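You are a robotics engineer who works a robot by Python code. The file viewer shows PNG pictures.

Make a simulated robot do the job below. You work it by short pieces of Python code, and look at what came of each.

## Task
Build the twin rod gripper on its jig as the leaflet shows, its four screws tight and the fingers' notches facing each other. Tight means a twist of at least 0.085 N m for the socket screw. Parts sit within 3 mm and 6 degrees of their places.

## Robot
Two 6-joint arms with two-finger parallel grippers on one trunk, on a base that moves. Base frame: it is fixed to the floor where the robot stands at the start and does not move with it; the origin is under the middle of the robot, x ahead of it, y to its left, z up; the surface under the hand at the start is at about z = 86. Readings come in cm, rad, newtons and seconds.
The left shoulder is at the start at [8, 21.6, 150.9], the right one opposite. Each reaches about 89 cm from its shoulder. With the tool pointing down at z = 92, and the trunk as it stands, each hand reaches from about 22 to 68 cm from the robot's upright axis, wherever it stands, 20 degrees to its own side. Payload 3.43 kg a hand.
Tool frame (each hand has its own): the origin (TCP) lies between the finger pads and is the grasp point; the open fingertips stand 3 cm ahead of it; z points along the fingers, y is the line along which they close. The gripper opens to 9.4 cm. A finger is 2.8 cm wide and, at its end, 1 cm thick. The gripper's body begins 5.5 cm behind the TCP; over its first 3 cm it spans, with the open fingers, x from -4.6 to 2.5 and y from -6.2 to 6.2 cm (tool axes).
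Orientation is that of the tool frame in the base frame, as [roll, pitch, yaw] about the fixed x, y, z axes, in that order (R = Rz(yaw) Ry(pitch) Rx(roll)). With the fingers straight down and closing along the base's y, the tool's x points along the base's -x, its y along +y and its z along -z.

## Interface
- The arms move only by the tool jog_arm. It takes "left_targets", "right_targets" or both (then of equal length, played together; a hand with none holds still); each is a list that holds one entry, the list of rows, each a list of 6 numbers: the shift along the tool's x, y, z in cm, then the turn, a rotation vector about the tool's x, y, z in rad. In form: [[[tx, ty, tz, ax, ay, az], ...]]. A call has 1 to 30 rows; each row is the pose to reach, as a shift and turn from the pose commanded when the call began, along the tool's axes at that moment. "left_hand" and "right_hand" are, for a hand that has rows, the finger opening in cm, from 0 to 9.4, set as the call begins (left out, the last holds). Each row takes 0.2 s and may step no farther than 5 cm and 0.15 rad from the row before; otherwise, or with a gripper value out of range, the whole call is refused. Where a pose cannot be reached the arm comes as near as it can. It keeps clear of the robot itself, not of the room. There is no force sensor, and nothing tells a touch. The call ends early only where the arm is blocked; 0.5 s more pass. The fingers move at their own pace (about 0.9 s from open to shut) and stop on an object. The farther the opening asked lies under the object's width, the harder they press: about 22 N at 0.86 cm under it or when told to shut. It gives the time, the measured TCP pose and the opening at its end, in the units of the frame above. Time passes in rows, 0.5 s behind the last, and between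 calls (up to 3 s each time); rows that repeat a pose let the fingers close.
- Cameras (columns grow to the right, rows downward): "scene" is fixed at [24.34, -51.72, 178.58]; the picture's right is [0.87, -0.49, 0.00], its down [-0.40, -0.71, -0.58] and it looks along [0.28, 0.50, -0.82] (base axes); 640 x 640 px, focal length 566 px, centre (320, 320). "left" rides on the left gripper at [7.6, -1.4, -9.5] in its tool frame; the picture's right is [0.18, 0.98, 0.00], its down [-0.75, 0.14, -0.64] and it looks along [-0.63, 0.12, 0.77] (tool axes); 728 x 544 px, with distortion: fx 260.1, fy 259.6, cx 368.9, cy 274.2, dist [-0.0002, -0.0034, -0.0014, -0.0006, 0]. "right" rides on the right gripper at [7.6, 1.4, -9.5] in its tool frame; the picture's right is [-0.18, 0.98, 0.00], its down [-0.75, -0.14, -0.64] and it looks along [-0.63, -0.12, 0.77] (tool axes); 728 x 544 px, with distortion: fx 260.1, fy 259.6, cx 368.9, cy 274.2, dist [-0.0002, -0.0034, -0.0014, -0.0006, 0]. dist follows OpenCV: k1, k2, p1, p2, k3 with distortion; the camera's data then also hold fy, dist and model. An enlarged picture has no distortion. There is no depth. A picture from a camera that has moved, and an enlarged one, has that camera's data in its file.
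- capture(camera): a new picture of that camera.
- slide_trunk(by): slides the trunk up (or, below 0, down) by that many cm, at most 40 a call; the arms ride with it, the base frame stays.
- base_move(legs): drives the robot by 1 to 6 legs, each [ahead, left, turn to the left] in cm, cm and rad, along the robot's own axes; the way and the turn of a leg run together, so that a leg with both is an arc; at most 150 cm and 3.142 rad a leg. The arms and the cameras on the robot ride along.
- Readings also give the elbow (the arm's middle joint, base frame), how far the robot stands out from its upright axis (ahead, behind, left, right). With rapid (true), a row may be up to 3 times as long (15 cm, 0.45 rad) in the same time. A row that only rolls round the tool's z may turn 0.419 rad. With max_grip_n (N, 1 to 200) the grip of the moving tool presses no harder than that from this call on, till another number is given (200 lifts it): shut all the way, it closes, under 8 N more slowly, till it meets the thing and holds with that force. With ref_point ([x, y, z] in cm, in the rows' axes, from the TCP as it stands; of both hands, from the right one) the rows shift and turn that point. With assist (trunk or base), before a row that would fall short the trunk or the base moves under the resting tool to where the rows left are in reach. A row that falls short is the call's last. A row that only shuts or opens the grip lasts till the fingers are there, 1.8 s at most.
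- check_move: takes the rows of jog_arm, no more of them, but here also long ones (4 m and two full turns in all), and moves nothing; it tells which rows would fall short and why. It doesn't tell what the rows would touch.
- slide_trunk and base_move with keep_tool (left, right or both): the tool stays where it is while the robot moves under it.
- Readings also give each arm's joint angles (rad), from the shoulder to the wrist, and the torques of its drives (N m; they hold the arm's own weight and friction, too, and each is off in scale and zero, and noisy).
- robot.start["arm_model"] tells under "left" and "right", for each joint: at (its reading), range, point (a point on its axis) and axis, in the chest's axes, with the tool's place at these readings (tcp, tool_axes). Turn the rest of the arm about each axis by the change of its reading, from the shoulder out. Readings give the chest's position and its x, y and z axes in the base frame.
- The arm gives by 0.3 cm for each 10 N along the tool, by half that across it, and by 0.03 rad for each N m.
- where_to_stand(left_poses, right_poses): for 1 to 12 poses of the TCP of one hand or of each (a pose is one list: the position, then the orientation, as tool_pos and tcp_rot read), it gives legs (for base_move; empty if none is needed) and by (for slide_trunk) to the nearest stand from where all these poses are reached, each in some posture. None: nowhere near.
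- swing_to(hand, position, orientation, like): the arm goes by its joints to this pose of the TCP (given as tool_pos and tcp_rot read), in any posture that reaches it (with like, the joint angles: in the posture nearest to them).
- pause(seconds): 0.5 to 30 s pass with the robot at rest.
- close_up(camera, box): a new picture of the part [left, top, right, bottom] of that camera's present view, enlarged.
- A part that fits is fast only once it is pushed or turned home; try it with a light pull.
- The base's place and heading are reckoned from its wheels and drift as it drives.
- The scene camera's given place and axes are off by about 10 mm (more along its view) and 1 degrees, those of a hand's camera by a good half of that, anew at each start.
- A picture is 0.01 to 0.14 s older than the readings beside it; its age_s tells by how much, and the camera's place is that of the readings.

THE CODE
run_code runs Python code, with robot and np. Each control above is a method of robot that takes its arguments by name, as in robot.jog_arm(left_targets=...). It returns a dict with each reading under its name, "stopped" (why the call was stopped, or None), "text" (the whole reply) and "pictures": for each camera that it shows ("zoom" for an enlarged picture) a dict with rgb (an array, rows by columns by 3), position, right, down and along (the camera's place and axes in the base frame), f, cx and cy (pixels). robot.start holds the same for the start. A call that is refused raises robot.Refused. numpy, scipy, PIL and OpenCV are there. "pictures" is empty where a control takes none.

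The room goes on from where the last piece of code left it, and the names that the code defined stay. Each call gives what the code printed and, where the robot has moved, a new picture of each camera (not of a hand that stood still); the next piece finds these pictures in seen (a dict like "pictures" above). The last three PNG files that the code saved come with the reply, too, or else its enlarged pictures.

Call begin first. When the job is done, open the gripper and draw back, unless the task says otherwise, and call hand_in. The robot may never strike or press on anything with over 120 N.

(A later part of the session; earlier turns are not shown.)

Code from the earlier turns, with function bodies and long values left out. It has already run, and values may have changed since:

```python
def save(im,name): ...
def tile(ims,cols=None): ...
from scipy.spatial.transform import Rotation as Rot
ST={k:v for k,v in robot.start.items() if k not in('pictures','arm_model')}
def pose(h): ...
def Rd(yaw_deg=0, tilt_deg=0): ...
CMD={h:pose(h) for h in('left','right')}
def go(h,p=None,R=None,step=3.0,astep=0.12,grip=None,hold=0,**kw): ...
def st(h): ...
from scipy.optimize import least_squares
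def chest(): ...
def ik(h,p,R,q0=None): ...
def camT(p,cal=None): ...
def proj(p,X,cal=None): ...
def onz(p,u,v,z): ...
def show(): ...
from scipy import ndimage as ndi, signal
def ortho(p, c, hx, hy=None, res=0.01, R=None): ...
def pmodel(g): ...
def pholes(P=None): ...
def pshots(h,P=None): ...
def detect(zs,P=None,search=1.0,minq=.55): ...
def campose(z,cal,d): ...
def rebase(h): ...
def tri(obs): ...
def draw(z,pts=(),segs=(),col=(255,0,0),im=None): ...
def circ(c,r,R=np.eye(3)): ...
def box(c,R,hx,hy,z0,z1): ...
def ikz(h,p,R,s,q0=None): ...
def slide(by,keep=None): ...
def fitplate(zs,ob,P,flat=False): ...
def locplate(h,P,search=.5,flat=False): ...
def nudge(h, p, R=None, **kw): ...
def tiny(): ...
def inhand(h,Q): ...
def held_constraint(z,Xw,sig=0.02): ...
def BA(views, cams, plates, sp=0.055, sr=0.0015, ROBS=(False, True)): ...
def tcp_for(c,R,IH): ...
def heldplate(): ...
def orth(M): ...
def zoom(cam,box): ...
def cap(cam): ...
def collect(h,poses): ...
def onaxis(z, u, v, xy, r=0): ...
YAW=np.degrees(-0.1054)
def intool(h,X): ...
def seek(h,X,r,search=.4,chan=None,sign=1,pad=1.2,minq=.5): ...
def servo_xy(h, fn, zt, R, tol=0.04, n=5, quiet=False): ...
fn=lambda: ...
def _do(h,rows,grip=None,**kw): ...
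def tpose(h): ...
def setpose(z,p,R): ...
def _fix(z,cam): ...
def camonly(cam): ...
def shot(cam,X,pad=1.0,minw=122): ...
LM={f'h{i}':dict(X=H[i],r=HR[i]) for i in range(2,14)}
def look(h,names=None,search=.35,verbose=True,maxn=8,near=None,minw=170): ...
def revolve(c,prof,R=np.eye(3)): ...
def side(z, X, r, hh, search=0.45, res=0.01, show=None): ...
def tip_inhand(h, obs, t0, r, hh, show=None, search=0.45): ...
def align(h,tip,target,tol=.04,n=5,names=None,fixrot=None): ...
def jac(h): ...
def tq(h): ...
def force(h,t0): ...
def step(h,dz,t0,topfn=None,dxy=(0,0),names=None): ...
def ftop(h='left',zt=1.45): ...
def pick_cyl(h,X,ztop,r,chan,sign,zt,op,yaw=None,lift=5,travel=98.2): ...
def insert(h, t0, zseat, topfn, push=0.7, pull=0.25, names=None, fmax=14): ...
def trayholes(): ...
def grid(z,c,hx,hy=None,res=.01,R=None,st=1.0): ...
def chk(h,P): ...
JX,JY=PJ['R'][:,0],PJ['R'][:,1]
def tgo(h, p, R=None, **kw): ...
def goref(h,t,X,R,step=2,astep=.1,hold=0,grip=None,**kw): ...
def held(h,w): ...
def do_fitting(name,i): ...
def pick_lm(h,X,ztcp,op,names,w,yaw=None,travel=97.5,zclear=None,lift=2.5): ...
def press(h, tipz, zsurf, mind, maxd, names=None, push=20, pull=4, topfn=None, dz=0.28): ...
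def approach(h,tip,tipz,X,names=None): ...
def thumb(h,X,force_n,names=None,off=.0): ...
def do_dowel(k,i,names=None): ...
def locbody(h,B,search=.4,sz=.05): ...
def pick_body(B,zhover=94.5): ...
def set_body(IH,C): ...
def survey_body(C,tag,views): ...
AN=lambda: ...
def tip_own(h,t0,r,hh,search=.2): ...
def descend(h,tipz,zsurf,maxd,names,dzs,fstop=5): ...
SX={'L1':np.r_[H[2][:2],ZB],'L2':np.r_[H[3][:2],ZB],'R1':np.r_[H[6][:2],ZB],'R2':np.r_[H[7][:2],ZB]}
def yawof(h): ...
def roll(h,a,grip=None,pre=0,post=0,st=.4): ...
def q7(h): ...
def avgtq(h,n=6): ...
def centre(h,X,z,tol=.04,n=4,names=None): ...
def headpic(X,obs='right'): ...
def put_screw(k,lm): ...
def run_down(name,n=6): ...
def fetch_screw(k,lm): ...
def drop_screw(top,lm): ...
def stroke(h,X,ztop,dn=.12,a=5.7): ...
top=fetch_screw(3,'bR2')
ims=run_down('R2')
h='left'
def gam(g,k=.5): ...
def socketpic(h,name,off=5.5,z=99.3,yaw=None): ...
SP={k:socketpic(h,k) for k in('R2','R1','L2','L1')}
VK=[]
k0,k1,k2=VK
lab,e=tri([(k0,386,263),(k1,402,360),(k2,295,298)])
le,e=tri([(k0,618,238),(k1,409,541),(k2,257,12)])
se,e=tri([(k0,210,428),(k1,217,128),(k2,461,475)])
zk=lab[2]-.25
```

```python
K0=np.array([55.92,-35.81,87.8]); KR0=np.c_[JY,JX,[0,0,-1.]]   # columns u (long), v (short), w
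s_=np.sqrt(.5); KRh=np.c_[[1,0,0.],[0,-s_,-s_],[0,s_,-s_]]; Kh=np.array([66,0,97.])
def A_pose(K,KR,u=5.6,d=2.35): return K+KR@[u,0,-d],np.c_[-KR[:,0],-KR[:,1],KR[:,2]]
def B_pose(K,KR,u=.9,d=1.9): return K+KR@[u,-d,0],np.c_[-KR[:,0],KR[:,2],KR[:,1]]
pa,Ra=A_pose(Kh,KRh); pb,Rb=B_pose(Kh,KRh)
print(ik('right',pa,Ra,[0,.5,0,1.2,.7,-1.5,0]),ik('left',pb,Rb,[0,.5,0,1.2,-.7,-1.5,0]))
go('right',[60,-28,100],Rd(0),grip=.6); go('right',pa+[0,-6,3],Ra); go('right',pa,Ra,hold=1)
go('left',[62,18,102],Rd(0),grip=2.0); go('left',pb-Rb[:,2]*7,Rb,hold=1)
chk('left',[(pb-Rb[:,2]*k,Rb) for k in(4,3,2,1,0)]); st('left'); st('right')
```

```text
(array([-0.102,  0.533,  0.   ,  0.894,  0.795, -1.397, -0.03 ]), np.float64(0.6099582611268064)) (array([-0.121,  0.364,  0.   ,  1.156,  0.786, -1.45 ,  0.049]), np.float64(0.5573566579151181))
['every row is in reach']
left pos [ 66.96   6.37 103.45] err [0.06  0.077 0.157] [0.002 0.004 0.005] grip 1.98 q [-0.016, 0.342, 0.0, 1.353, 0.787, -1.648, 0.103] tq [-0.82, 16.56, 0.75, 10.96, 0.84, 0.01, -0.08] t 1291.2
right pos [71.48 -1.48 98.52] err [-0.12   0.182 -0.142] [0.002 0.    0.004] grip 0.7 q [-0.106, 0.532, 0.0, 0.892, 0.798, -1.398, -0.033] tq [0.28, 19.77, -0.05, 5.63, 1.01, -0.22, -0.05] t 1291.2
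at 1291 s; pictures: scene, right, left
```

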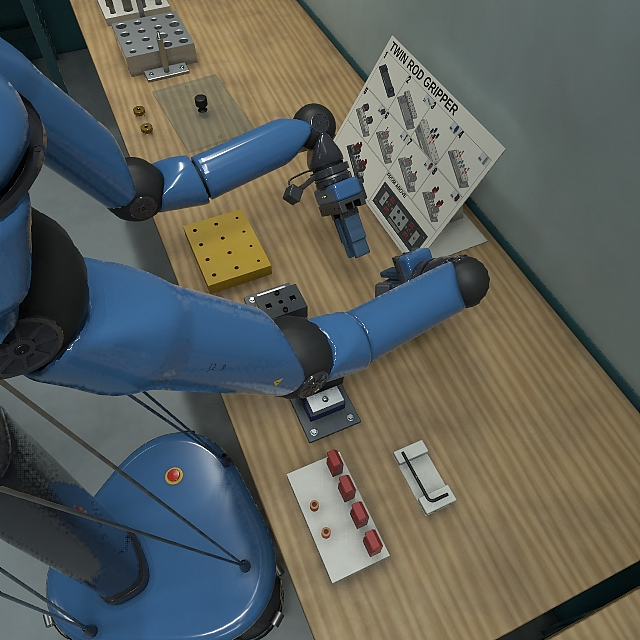

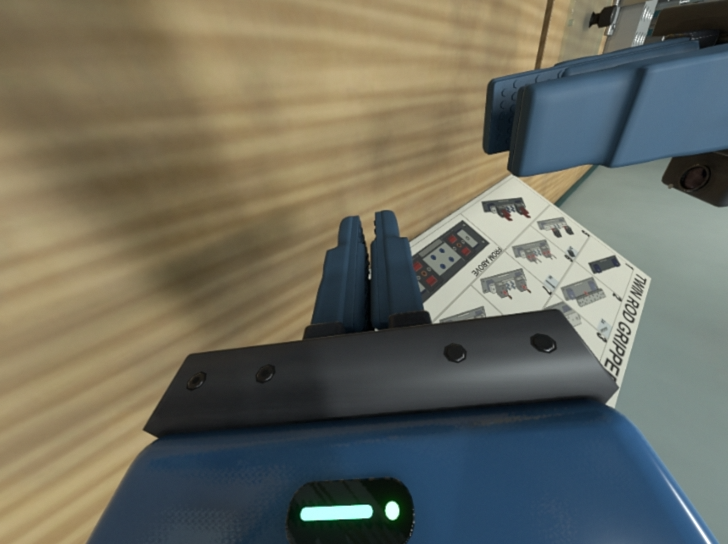

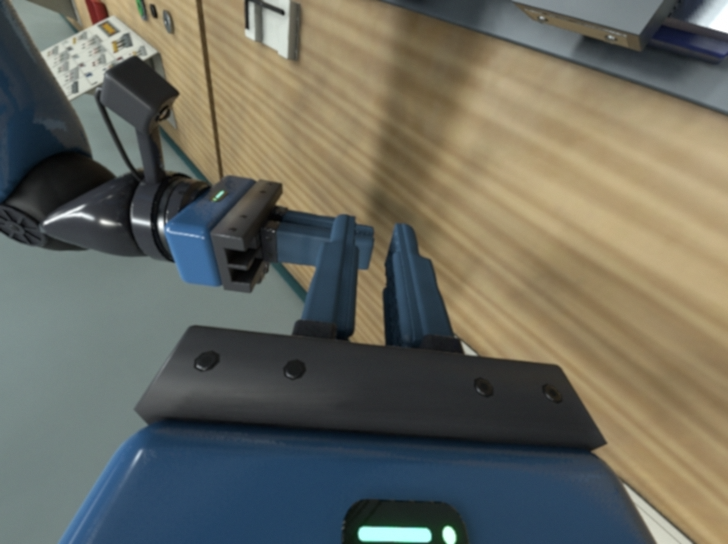

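```python
for k in (4,2.5,1.5,.7,0):
    go('left',pb-Rb[:,2]*k,Rb,step=1,hold=1); print(k,tq('left'),tq('right'))
c1,c2=cap('left'),cap('right')
go('left',pb-Rb[:,2]*8,Rb,step=1.5)
go('right',pa+[0,-8,3],Ra); 
pk,Rk=A_pose(K0,KR0); go('right',[60,-26,99],Rd(30),grip=2.2); go('right',pk+[0,0,3],Rk,hold=2)
def keysegs(K,KR,r=.289,rb=.75):
    t=np.linspace(0,np.pi/2,8); out=[]
    for s in(1,-1):
        arc=np.c_[rb-(rb+s*r)*np.sin(t),rb-(rb+s*r)*np.cos(t),0*t]
        out.append(K+np.vstack([[9.15,-s*r,0],arc,[-s*r,3.36,0]])@KR.T)
    hx=np.linspace(0,2*np.pi,7)
    out.append(K+np.c_[r*np.cos(hx),3.36+0*hx,r*np.sin(hx)]@KR.T); out.append(K+np.c_[9.15+0*hx,r*np.cos(hx),r*np.sin(hx)]@KR.T)
    return out
z=shot('right',K0+KR0@[2.5,1,0],3)
save(tile([c1['rgb'],c2['rgb']]),'b.png'); save(draw(z,segs=keysegs(K0,KR0)),'a.png')
```

```text
4 [-0.67 16.7  11.16  0.9   0.01 -0.08] [ 0.   19.46  5.59  1.06 -0.2  -0.11]
2.5 [-1.02 17.66 10.62  0.94 -0.02 -0.1 ] [ 0.14 19.46  5.64  1.07 -0.2  -0.13]
1.5 [-0.74 17.73 11.07  0.89 -0.05 -0.05] [ 0.02 19.65  5.62  1.01 -0.16 -0.09]
0.7 [-0.52 16.99 11.11  0.89 -0.05 -0.05] [ 0.28 19.57  6.02  1.04 -0.19 -0.14]
0 [-0.85 17.65 11.09  0.89 -0.05 -0.08] [ 0.02 19.39  5.54  1.05 -0.14 -0.04]
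at 1302 s; pictures: scene, right, left, b.png, a.png
```

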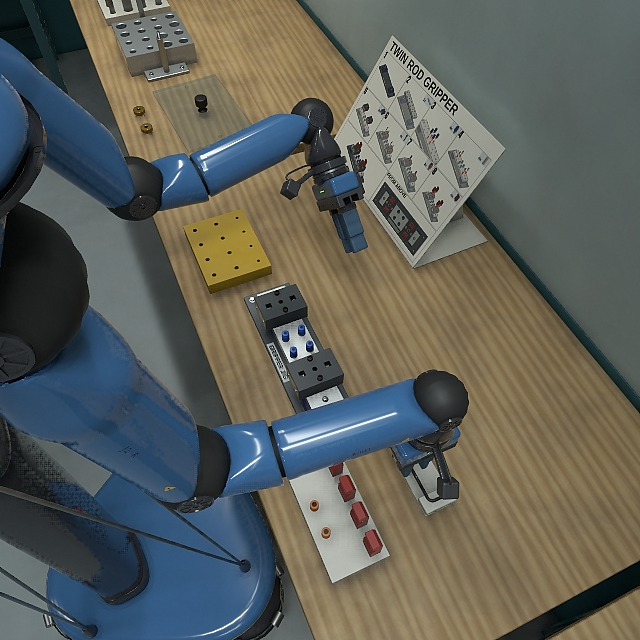

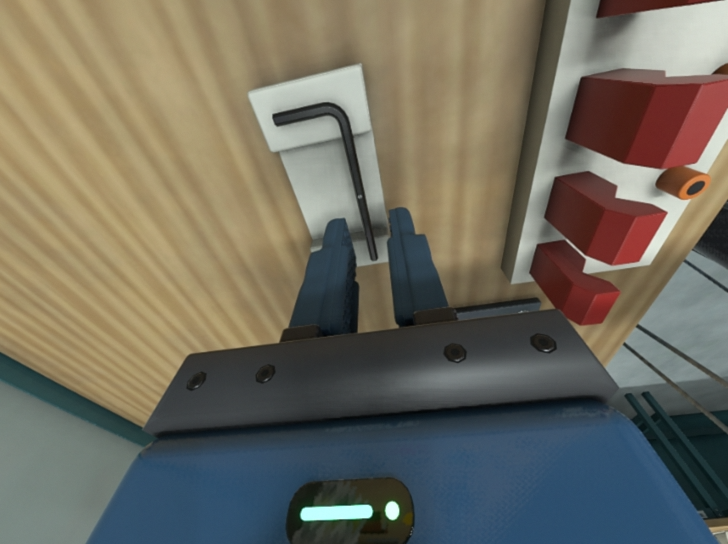

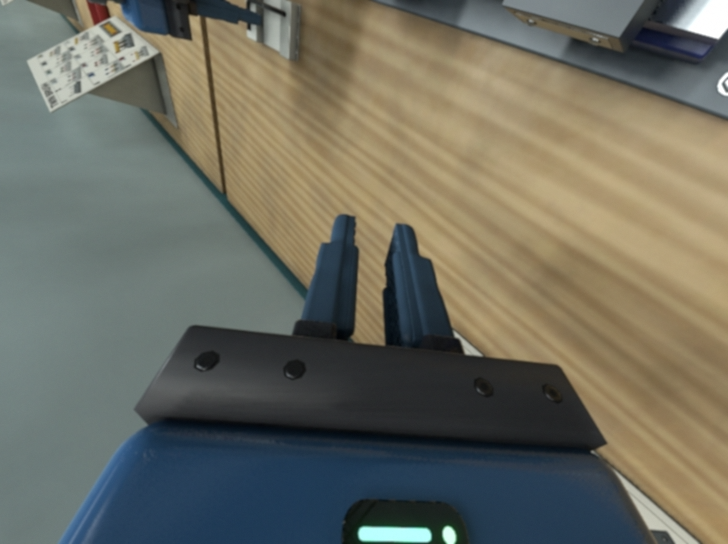

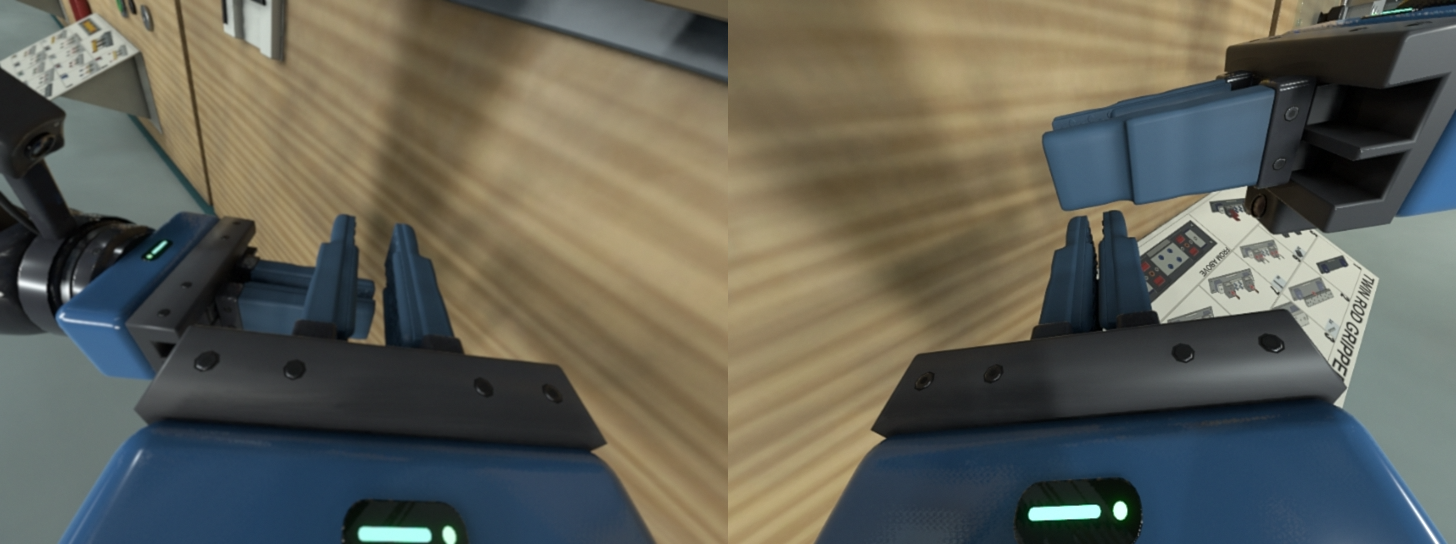

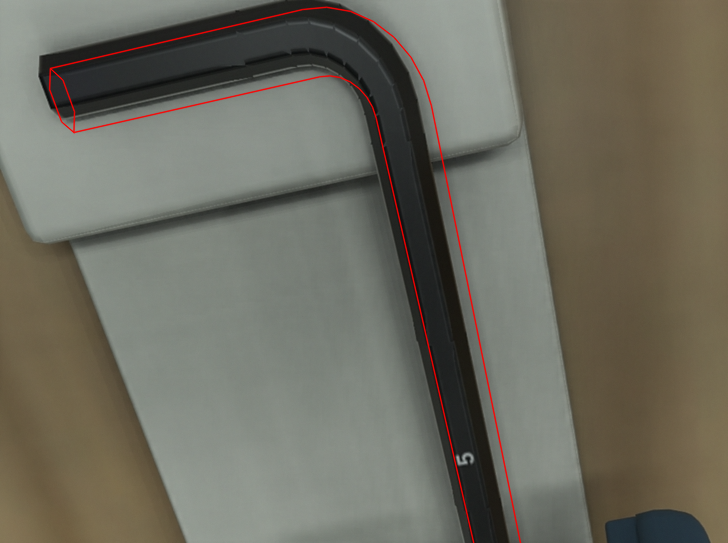

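```python
def kp(arm,s): return np.array([s,0,0.]) if arm=='u' else np.array([0,s,0.])
def keyobs(z,K,KR,stations,search=.35):
    g=ndi.gaussian_filter(np.log(z['rgb'].astype(float).mean(2)+8),1.2); out=[]; o,_=camT(z)
    for arm,s in stations:
        X=K+KR@kp(arm,s); a=KR[:,0 if arm=='u' else 1]; c=proj(z,X); d=proj(z,X+.1*a)-c; d/=np.linalg.norm(d); n=np.array([-d[1],d[0]])
        lat=np.cross(a,X-o); lat/=np.linalg.norm(lat); sc=abs((proj(z,X+.1*lat)-c)@n)/.1
        t=np.arange(-(search+.4)*sc,(search+.4)*sc,.5); P=c+t[:,None,None]*n+np.arange(-5,6)[None,:,None]*d
        if (P<1).any() or (P[...,0]>726).any() or (P[...,1]>541).any(): continue
        pr=np.gradient(ndi.map_coordinates(g,[P[...,1],P[...,0]],order=1).mean(1))*2; best=(0,0,0)
        for r in np.arange(.24,.31,.004):
            cc=np.arange(-search,search,.004); s_=np.sqrt(np.clip(-np.interp((cc-r)*sc,t,pr),0,9)*np.clip(np.interp((cc+r)*sc,t,pr),0,9)); j=s_.argmax()
            if s_[j]>best[0]: best=(s_[j],cc[j],r)
        if best[0]>.03: out.append((z,kp(arm,s),c+best[1]*sc*n,n,sc,best[2]))
    return out
def keyfit(obs,K,KR,sig):
    # sig: prior sd for shift (u,v,w) and turn (u,v,w), key axes
    def P(x): return K+KR@x[:3],KR@Rot.from_rotvec(x[3:]).as_matrix()
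    def f(x):
        k,R=P(x); e=np.array([(proj(z,k+R@q)-m)@n/sc/.01 for z,q,m,n,sc,r in obs]); return np.r_[np.sign(e)*np.sqrt(4*np.log1p(e*e/4)) if rob else e,x/np.array(sig)]
    x=np.zeros(6)
    for rob in(False,True): s=least_squares(f,x,x_scale='jac'); x=s.x
    print('  key fit n',len(obs),'max',round(np.abs(s.fun[:-6]).max(),1),'d',np.round(x,3)); return P(x)
STA=[('u',s) for s in(1.1,1.6,2.2,2.8,3.4,3.9)]+[('v',s) for s in(1.1,1.6,2.1,2.6,3.0)]
def lockey(h,K,KR,sig,st_=STA):
    z=shot(h,K+KR@[1.8,1.2,0],2.3); lockey.z=z; return keyfit(keyobs(z,K,KR,st_),K,KR,sig)
h='right'; FLAT=[.3,.3,.001,1e-4,1e-4,.05]
K,KR=lockey(h,K0,KR0,FLAT); nudge(h,*A_pose(K,KR),step=1,hold=2)
for i in range(2):
    K,KR=lockey(h,K,KR,FLAT); e=A_pose(K,KR)[0]-pose(h)[0]; print(e)
    if np.linalg.norm(e[:2])<.06: break
    go(h,CMD[h][0]+e*.8,hold=1)
KREST=(CMD[h][0].copy(),CMD[h][1].copy(),pose(h)[0])
go(h,grip=0,hold=6); print(ST[h+'_grip_width']); K,KR=lockey(h,K,KR,FLAT); p,R=pose(h); KA=(R.T@(K-p),R.T@KR)
go(h,CMD[h][0]+[0,0,1],step=.4); go(h,CMD[h][0]+[0,0,2],step=1,hold=2); print(ST[h+'_grip_width'])
p,R=pose(h); K,KR=lockey(h,p+R@KA[0],R@KA[1],[.2,.05,.05,.1,.02,.02]); KA=(R.T@(K-p),R.T@KR); print(KA)
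save(draw(lockey.z,segs=keysegs(K,KR)),'a.png')
```

```text
key fit n 7 max 0.2 d [-0.126  0.111  0.     0.    -0.     0.001]
  key fit n 7 max 0.2 d [ 0.061 -0.016 -0.    -0.     0.     0.001]
[ 0.008  0.033 -0.068]
0.49
  key fit n 7 max 0.2 d [ 0.043 -0.004 -0.    -0.     0.     0.004]
0.49
  key fit n 7 max 0.2 d [-0.002  0.004 -0.     0.    -0.    -0.001]
(array([5.549, 0.011, 2.39 ]), array([[-1.   ,  0.003,  0.   ],
       [-0.003, -1.   , -0.005],
       [-0.   , -0.005,  1.   ]]))
at 1307 s; pictures: scene, right, a.png
```

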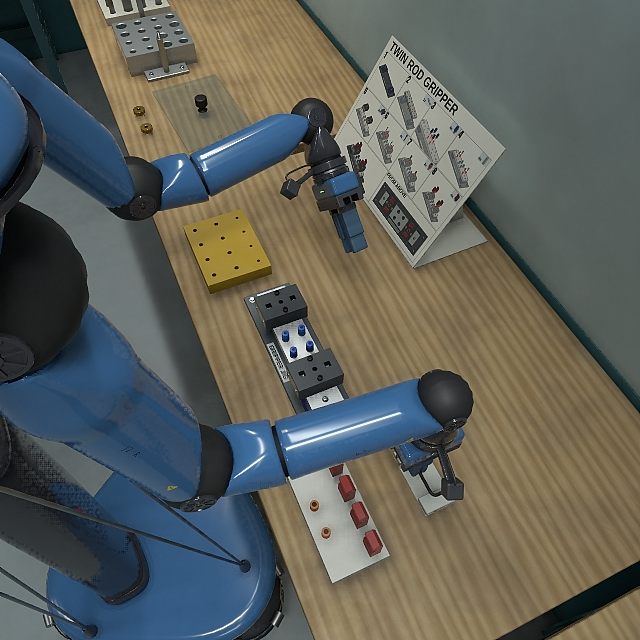

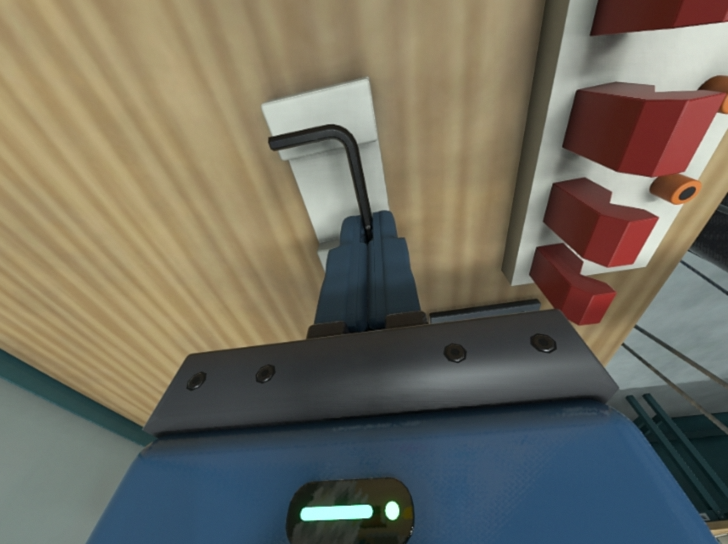

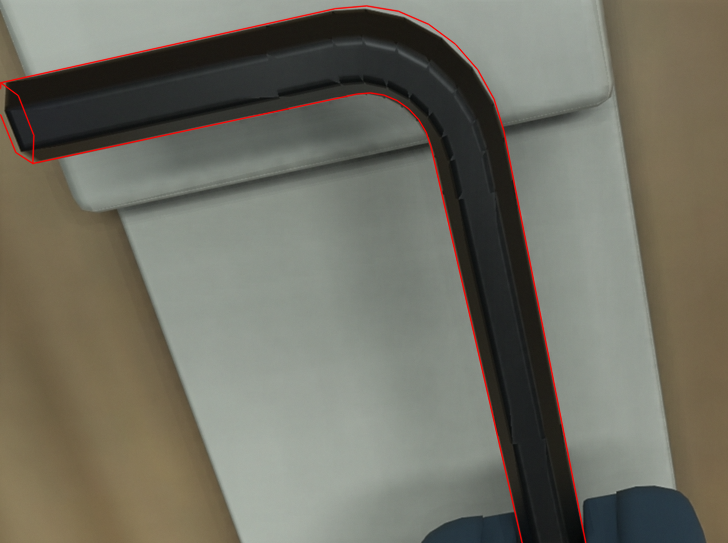

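```python
go('right',CMD['right'][0]+[0,0,4],step=1.5); go('right',[62,-26,98],Rd(30),step=1.5,astep=.08); held('right',.49)
pa,Ra=tcp_for(Kh,KRh,KA); go('right',pa+[0,-8,2],Ra,step=1.5,astep=.08); go('right',pa,Ra,step=1.5,hold=2); held('right',.49)
go('left',pb-Rb[:,2]*2.5,Rb,step=1,hold=2)
def key2(K,KR,sig,stL=STA,stR=STA):
    zl=shot('left',K+KR@[1.8,1.2,0],2.3); zr=shot('right',K+KR@[1.8,1.2,0],2.5); return zl,zr
p,R=pose('right'); K,KR=p+R@KA[0],R@KA[1]
zl,zr=key2(K,KR,None)
save(tile([draw(zl,segs=keysegs(K,KR)),draw(zr,segs=keysegs(K,KR))]),'a.png')
p,R=pose('left'); print(R.T@(K-p),R.T@KR)
```

```text
[1.307 0.179 4.613] [[-1.    -0.001 -0.003]
 [-0.003  0.004  1.   ]
 [-0.001  1.    -0.004]]
at 1317 s; pictures: scene, right, left, a.png
```

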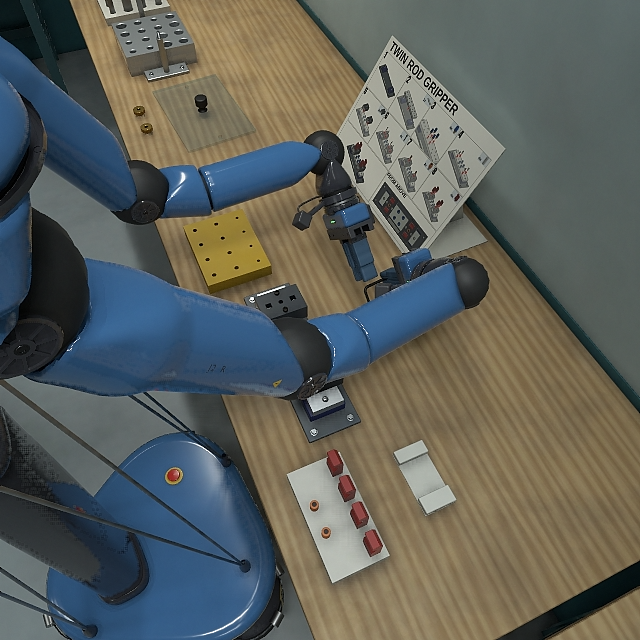

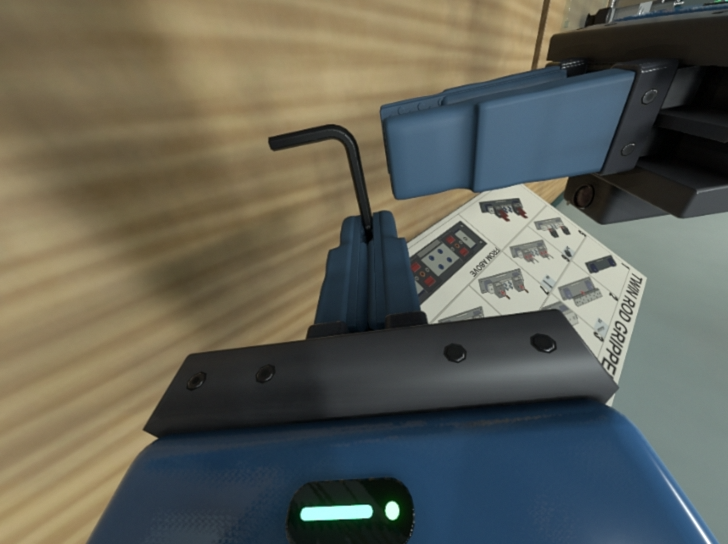

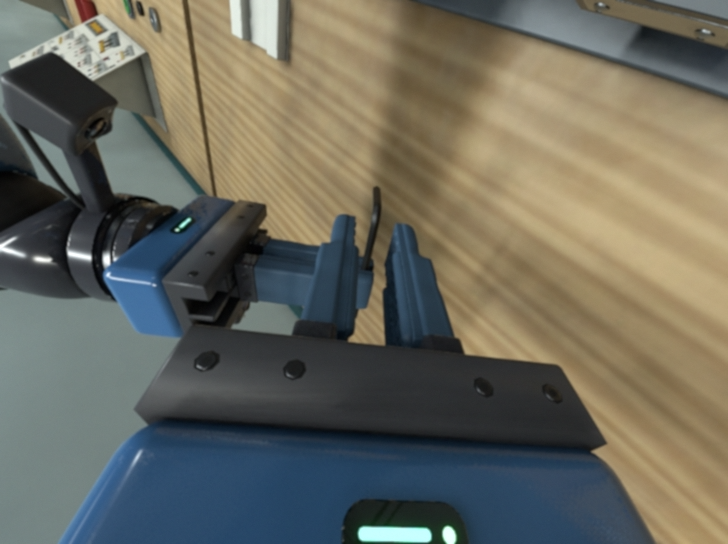

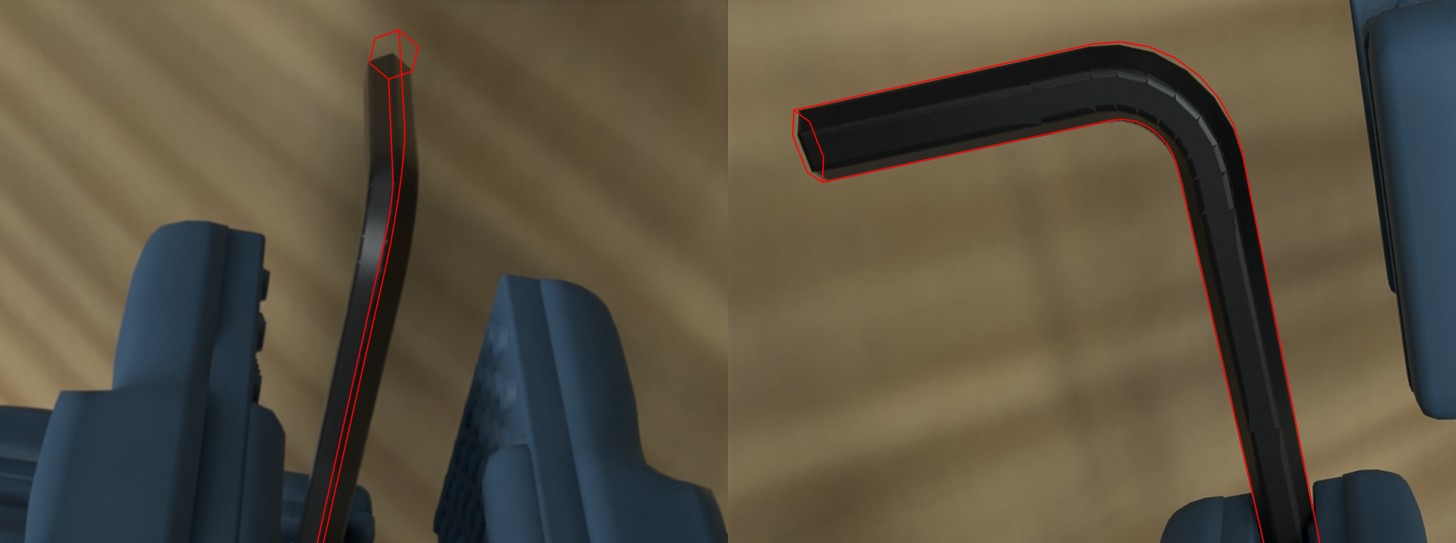

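```python
go('left',CMD['left'][0]+CMD['left'][1]@[.15,.12,2.6],step=.7,hold=2)
p,R=pose('right'); K,KR=p+R@KA[0],R@KA[1]
zl,zr=key2(K,KR,None)
Kl,KRl=keyfit(keyobs(zl,K,KR,STA),K,KR,[.01,.01,.3,.001,.001,.001]); p,R=pose('left'); print(R.T@(Kl-p))
# near finger's outer face, as seen in the key's frame
im,X_,_=ortho(zr,K+KR@[1,0,-2.0],3,3,.012,np.c_[-KR[:,0],-KR[:,1],KR[:,2]])
save(tile([draw(zl,segs=keysegs(Kl,KRl)),draw(zr,segs=keysegs(K,KR)+[[K+KR@[u,1.1,-2.0] for u in(-.5,2.3)]+[K+KR@[2.3,-1,-2.0]],[K+KR@[-.5,1.1,-2.0],K+KR@[-.5,-1,-2.0]]])]),'a.png')
```

```text
key fit n 10 max 3.3 d [ 0.011 -0.007 -0.15  -0.001 -0.001 -0.   ]
[1.125 0.033 1.863]
at 1318 s; pictures: scene, left, a.png
```

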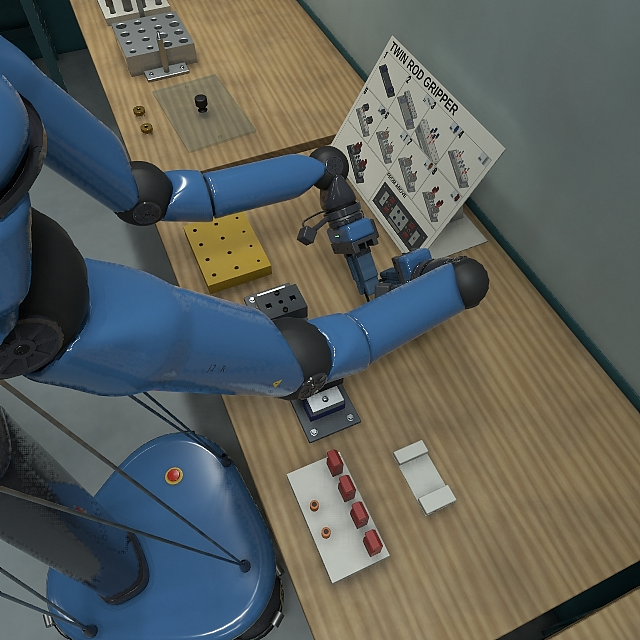

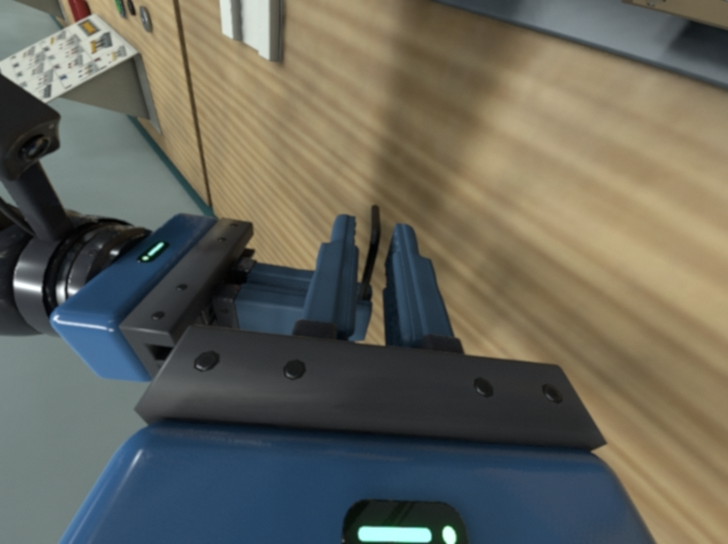

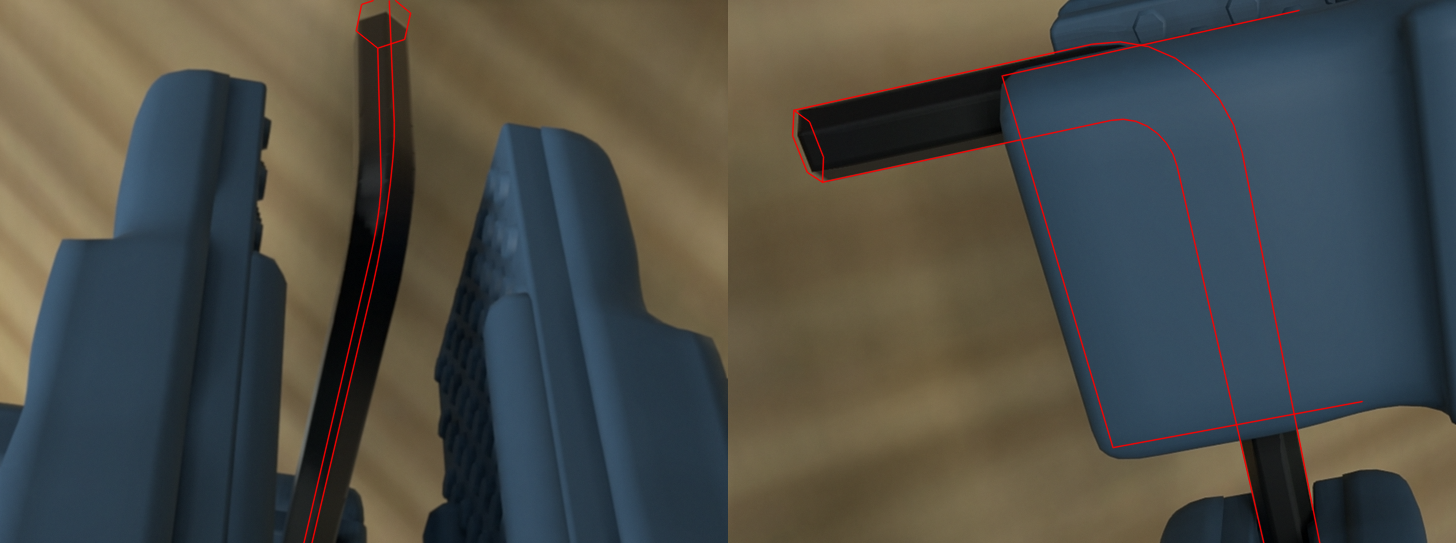

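```python
go('left',grip=0,hold=6); print(ST['left_grip_width'],tq('left'),tq('right')); held('left',.45)
HAND=(CMD['left'],CMD['right'])
go('right',grip=2.2,hold=4); go('right',CMD['right'][0]-CMD['right'][1][:,2]*2.5,step=.8,hold=2); held('left',.45)
p,R=pose('left'); KB=(np.array([.95,0,1.85]),np.c_[[-1.,0,0],[0,0,1],[0,1,0]])
K,KR=p+R@KB[0],R@KB[1]
zr=shot('right',K+KR@[3,1.2,0],3.2); zl=shot('left',K+KR@[0,2.5,0],1.2)
save(tile([draw(zl,segs=keysegs(K,KR)),draw(zr,segs=keysegs(K,KR))]),'a.png')
```

```text
0.44 [-0.64 17.5  10.72  0.99 -0.02 -0.1 ] [ 0.11 19.21  5.77  1.09 -0.15 -0.04]
at 1324 s; pictures: scene, right, left, a.png
```

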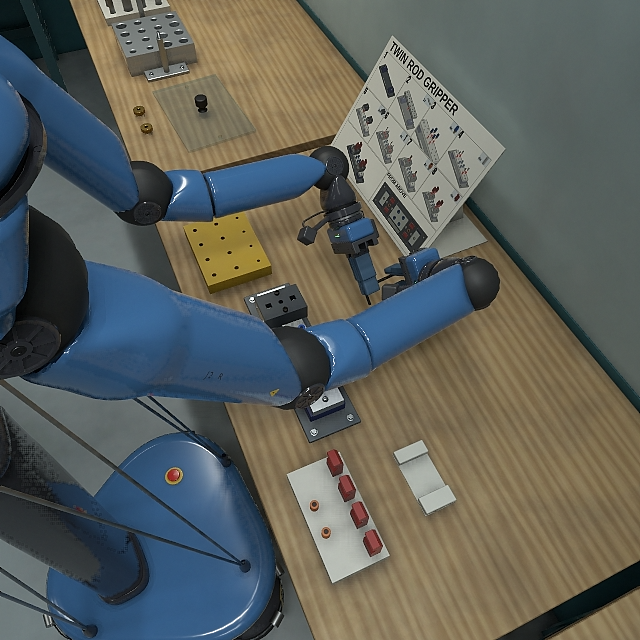

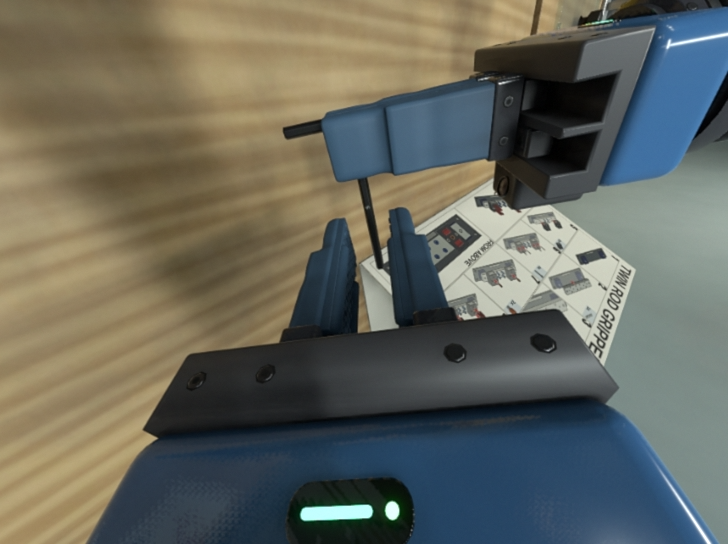

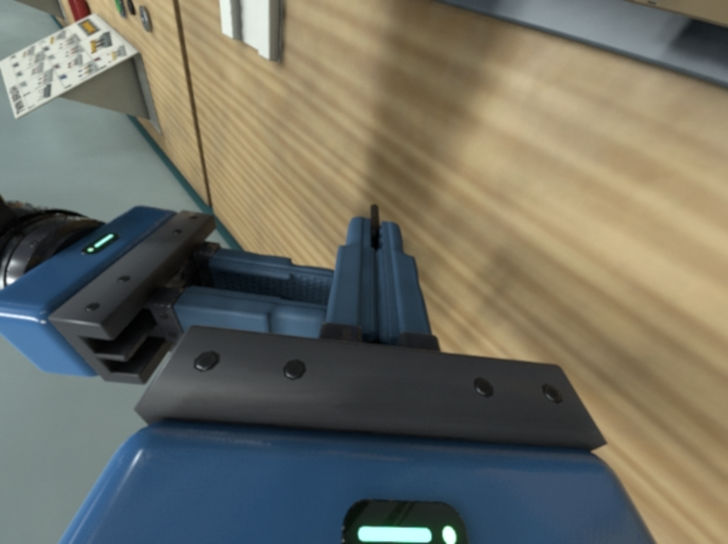

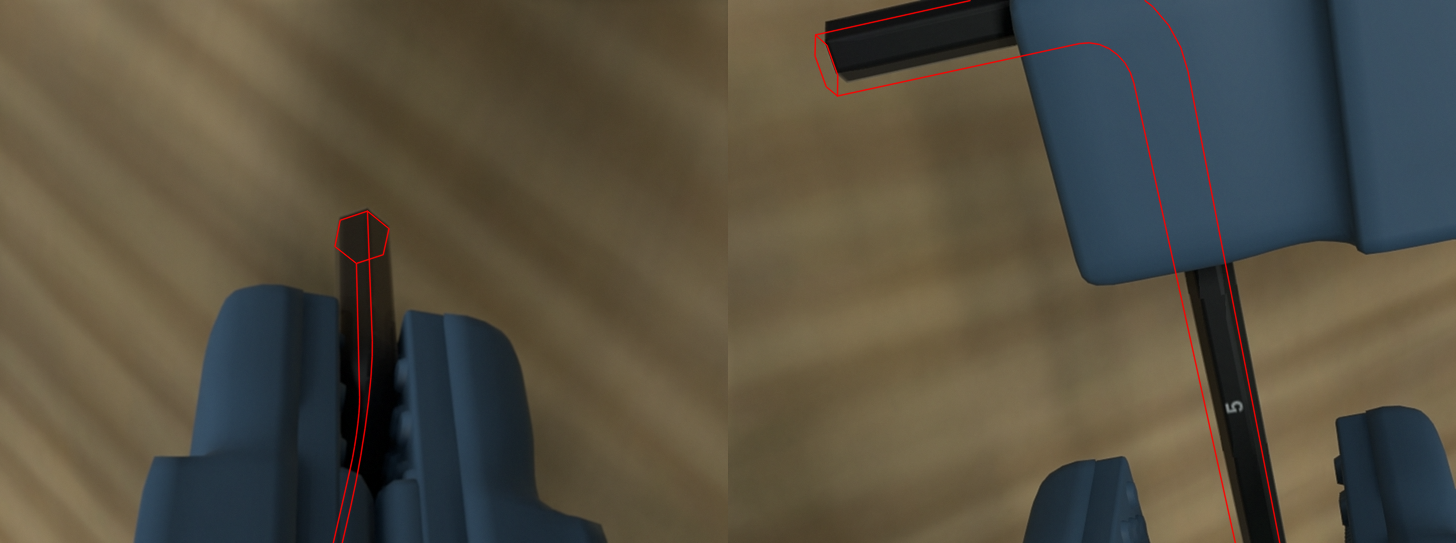

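```python
def hexang(im,res=.004):
    g=ndi.gaussian_filter(np.asarray(im,float).mean(2),1.5); gy,gx=np.gradient(g); n=g.shape[0]//2; Y,X=np.mgrid[:g.shape[0],:g.shape[1]]
    m=np.hypot(X-n-3,Y-n-5)<.275/res; th=np.arctan2(-gy,gx); w=(gx**2+gy**2)*m
    c=(w*np.exp(6j*th)).sum()/w.sum(); a=np.degrees(np.angle(c))/6+30-90   # edge normal -> vertex, image -> world
    return round((a+30)%60-30,1),round(abs(c),2)
HA={k:hexang(v) for k,v in SP.items()}; print(HA)
go('right',CMD['right'][0]+[-3,-10,3],step=2); go('right',[56,-24,102],Rd(40,15),grip=8); go('right',[50.5,-13,100.5],Rd(84,30),hold=1)
KT=np.array([.95,0,5.16])
go('left',CMD['left'][0]+[0,3,4],step=1.5); goref('left',KT,[60,8,98.5],Rd(HA['L1'][0]),step=1.5,astep=.08); held('left',.45)
goref('left',KT,SX['L1']+[0,0,.6+1.3],Rd(HA['L1'][0]),step=1.2,hold=2); held('left',.45)
p,R=look('left',AN()); look('right',AN(),near=SX['L1'],minw=122)
K,KR=p+R@KB[0],R@KB[1]
zr=shot('right',K+KR@[2.5,2,0],3); zl=shot('left',K+KR@[0,3.5,0],1.2)
save(tile([draw(zl,segs=keysegs(K,KR)),draw(zr,segs=keysegs(K,KR))]),'a.png')
```

```text
{'R2': (np.float64(-16.5), np.float64(0.84)), 'R1': (np.float64(-19.8), np.float64(0.85)), 'L2': (np.float64(21.7), np.float64(0.85)), 'L1': (np.float64(17.3), np.float64(0.84))}
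  look left: n=5 max=1.5 d=[0.043 0.181 0.001] [ 0.001  0.    -0.001] tcp=[ 53.293   9.551 101.151]
  look right: n=5 max=0.6 d=[-0.14   0.115  0.047] [-0.  0.  0.] tcp=[ 50.2   -12.735 100.347]
at 1336 s; pictures: scene, right, left, a.png
```

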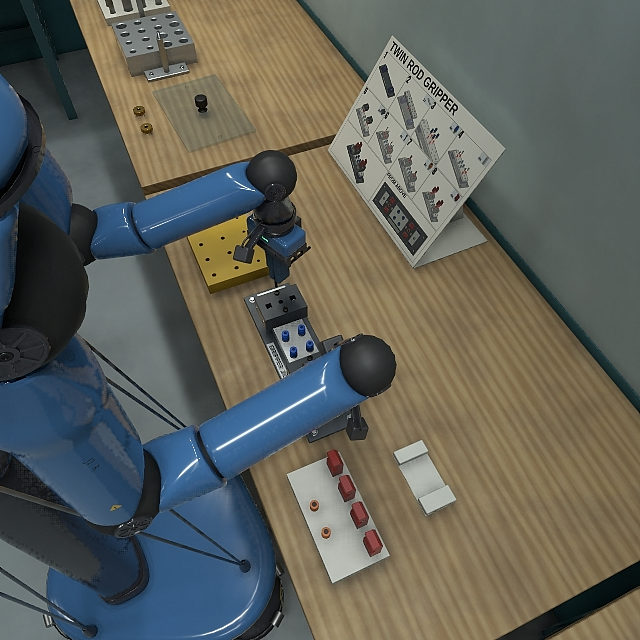

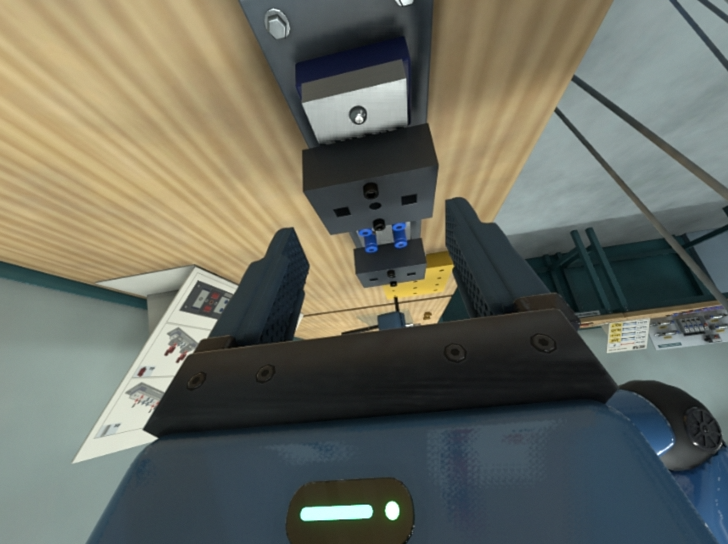

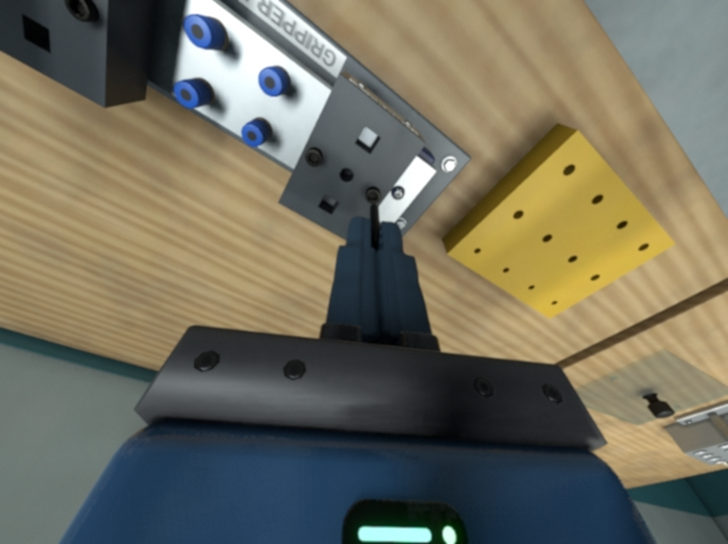

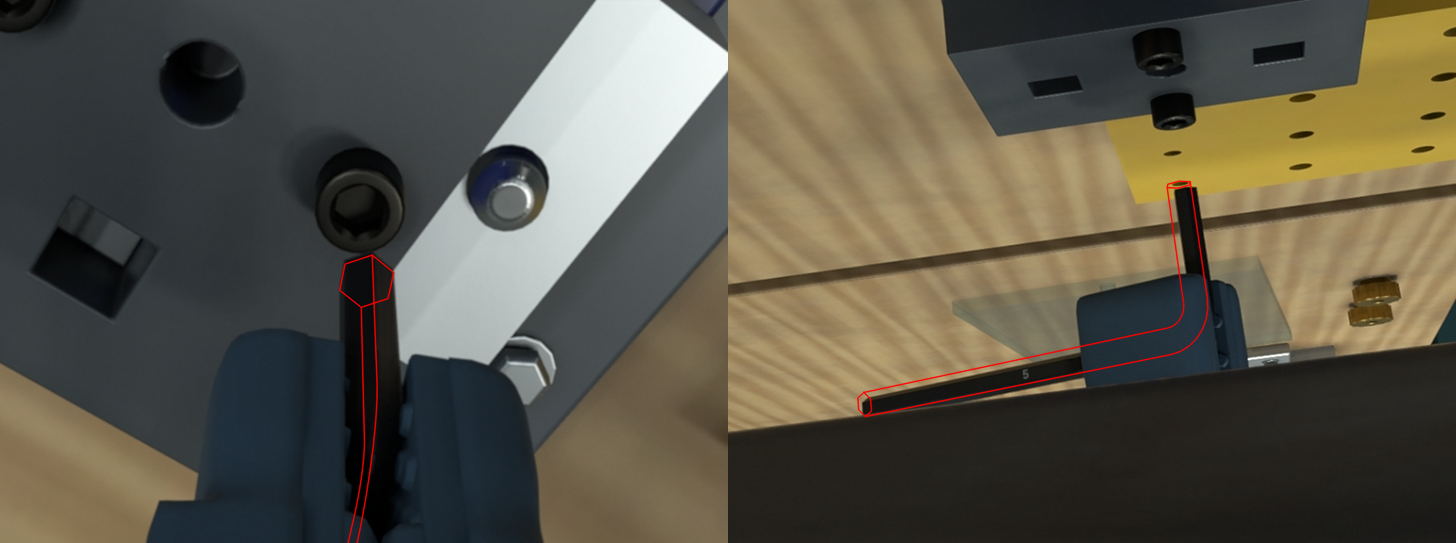

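```python
def refit_key(near):
    global KB,KT
    p,R=look('left',AN(),verbose=False); look('right',AN(),near=near,minw=122,verbose=False)
    K,KR=p+R@KB[0],R@KB[1]
    zr=shot('right',K+KR@[2.5,2,0],3); zl=shot('left',K+KR@[0,3.0,0],1.2)
    ob=keyobs(zr,K,KR,[('v',s) for s in(1.9,2.2,2.5,2.8,3.0)]+[('u',s) for s in(3.6,4.2,5.4,6,7,8,8.6)])+keyobs(zl,K,KR,[('v',s) for s in(2.4,2.7,3.0)],search=.15)
    K,KR=keyfit(ob,K,KR,[.3,.2,.05,.01,.005,.03]); KB=(R.T@(K-p),R.T@KR); KT=KB[0]+KB[1]@[0,3.3,0]
    print('  tip',KT,'axis',KB[1][:,1],'long',KB[1][:,0])
    return tile([draw(zl,segs=keysegs(K,KR)),draw(zr,segs=keysegs(K,KR))])
h='left'
look(h,[k for k in LM if k[0]=='f'],verbose=False); X_=seek(h,LM['bL0']['X'],.44,minq=.4)['C']; print(X_-LM['bL0']['X']); LM['bL0']['X']=X_
im=refit_key(SX['L1']); save(im,'a.png')
def keyR(yaw):
    # tool orientation that makes the short arm vertical and the long arm point to this azimuth
    a=np.radians(yaw); u=np.array([np.cos(a),np.sin(a),0]); v=np.array([0,0,-1.]); return np.c_[u,v,np.cross(u,v)]@KB[1].T
def key_over(name,yaw):
    X=SX[name]+[0,0,.6]; Rt=keyR(yaw)
    for dz in(.5,.18):
        look(h,AN(),verbose=False); tgo(h,X+[0,0,dz]-Rt@KT,Rt,step=.4,hold=2)
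    e=align(h,KT,X,tol=.03,n=6,names=AN()); p,R=tpose(h); print('  rot err',np.round(Rot.from_matrix(R@Rt.T).as_rotvec(),4))
key_over('L1',HA['L1'][0])
p,R=tpose(h); zl=shot('left',SX['L1']+[0,0,.8],1); save(tile([zl['rgb'],headpic(SX['L1'])]),'b.png')
```

```text
[-0.03  0.01  0.  ]
  key fit n 15 max 1.8 d [-0.114 -0.194 -0.017 -0.006  0.     0.014]
  tip [ 1.11  -0.037  4.956] axis [ 0.014 -0.006  1.   ] long [-1.    -0.     0.014]
   align err [-0.013  0.048] tip z 94.743 n 5
   align err [ 0.014 -0.012] tip z 94.801 n 5
  rot err [-0.002 -0.003 -0.001]
at 1338 s; pictures: scene, left, a.png, b.png
```

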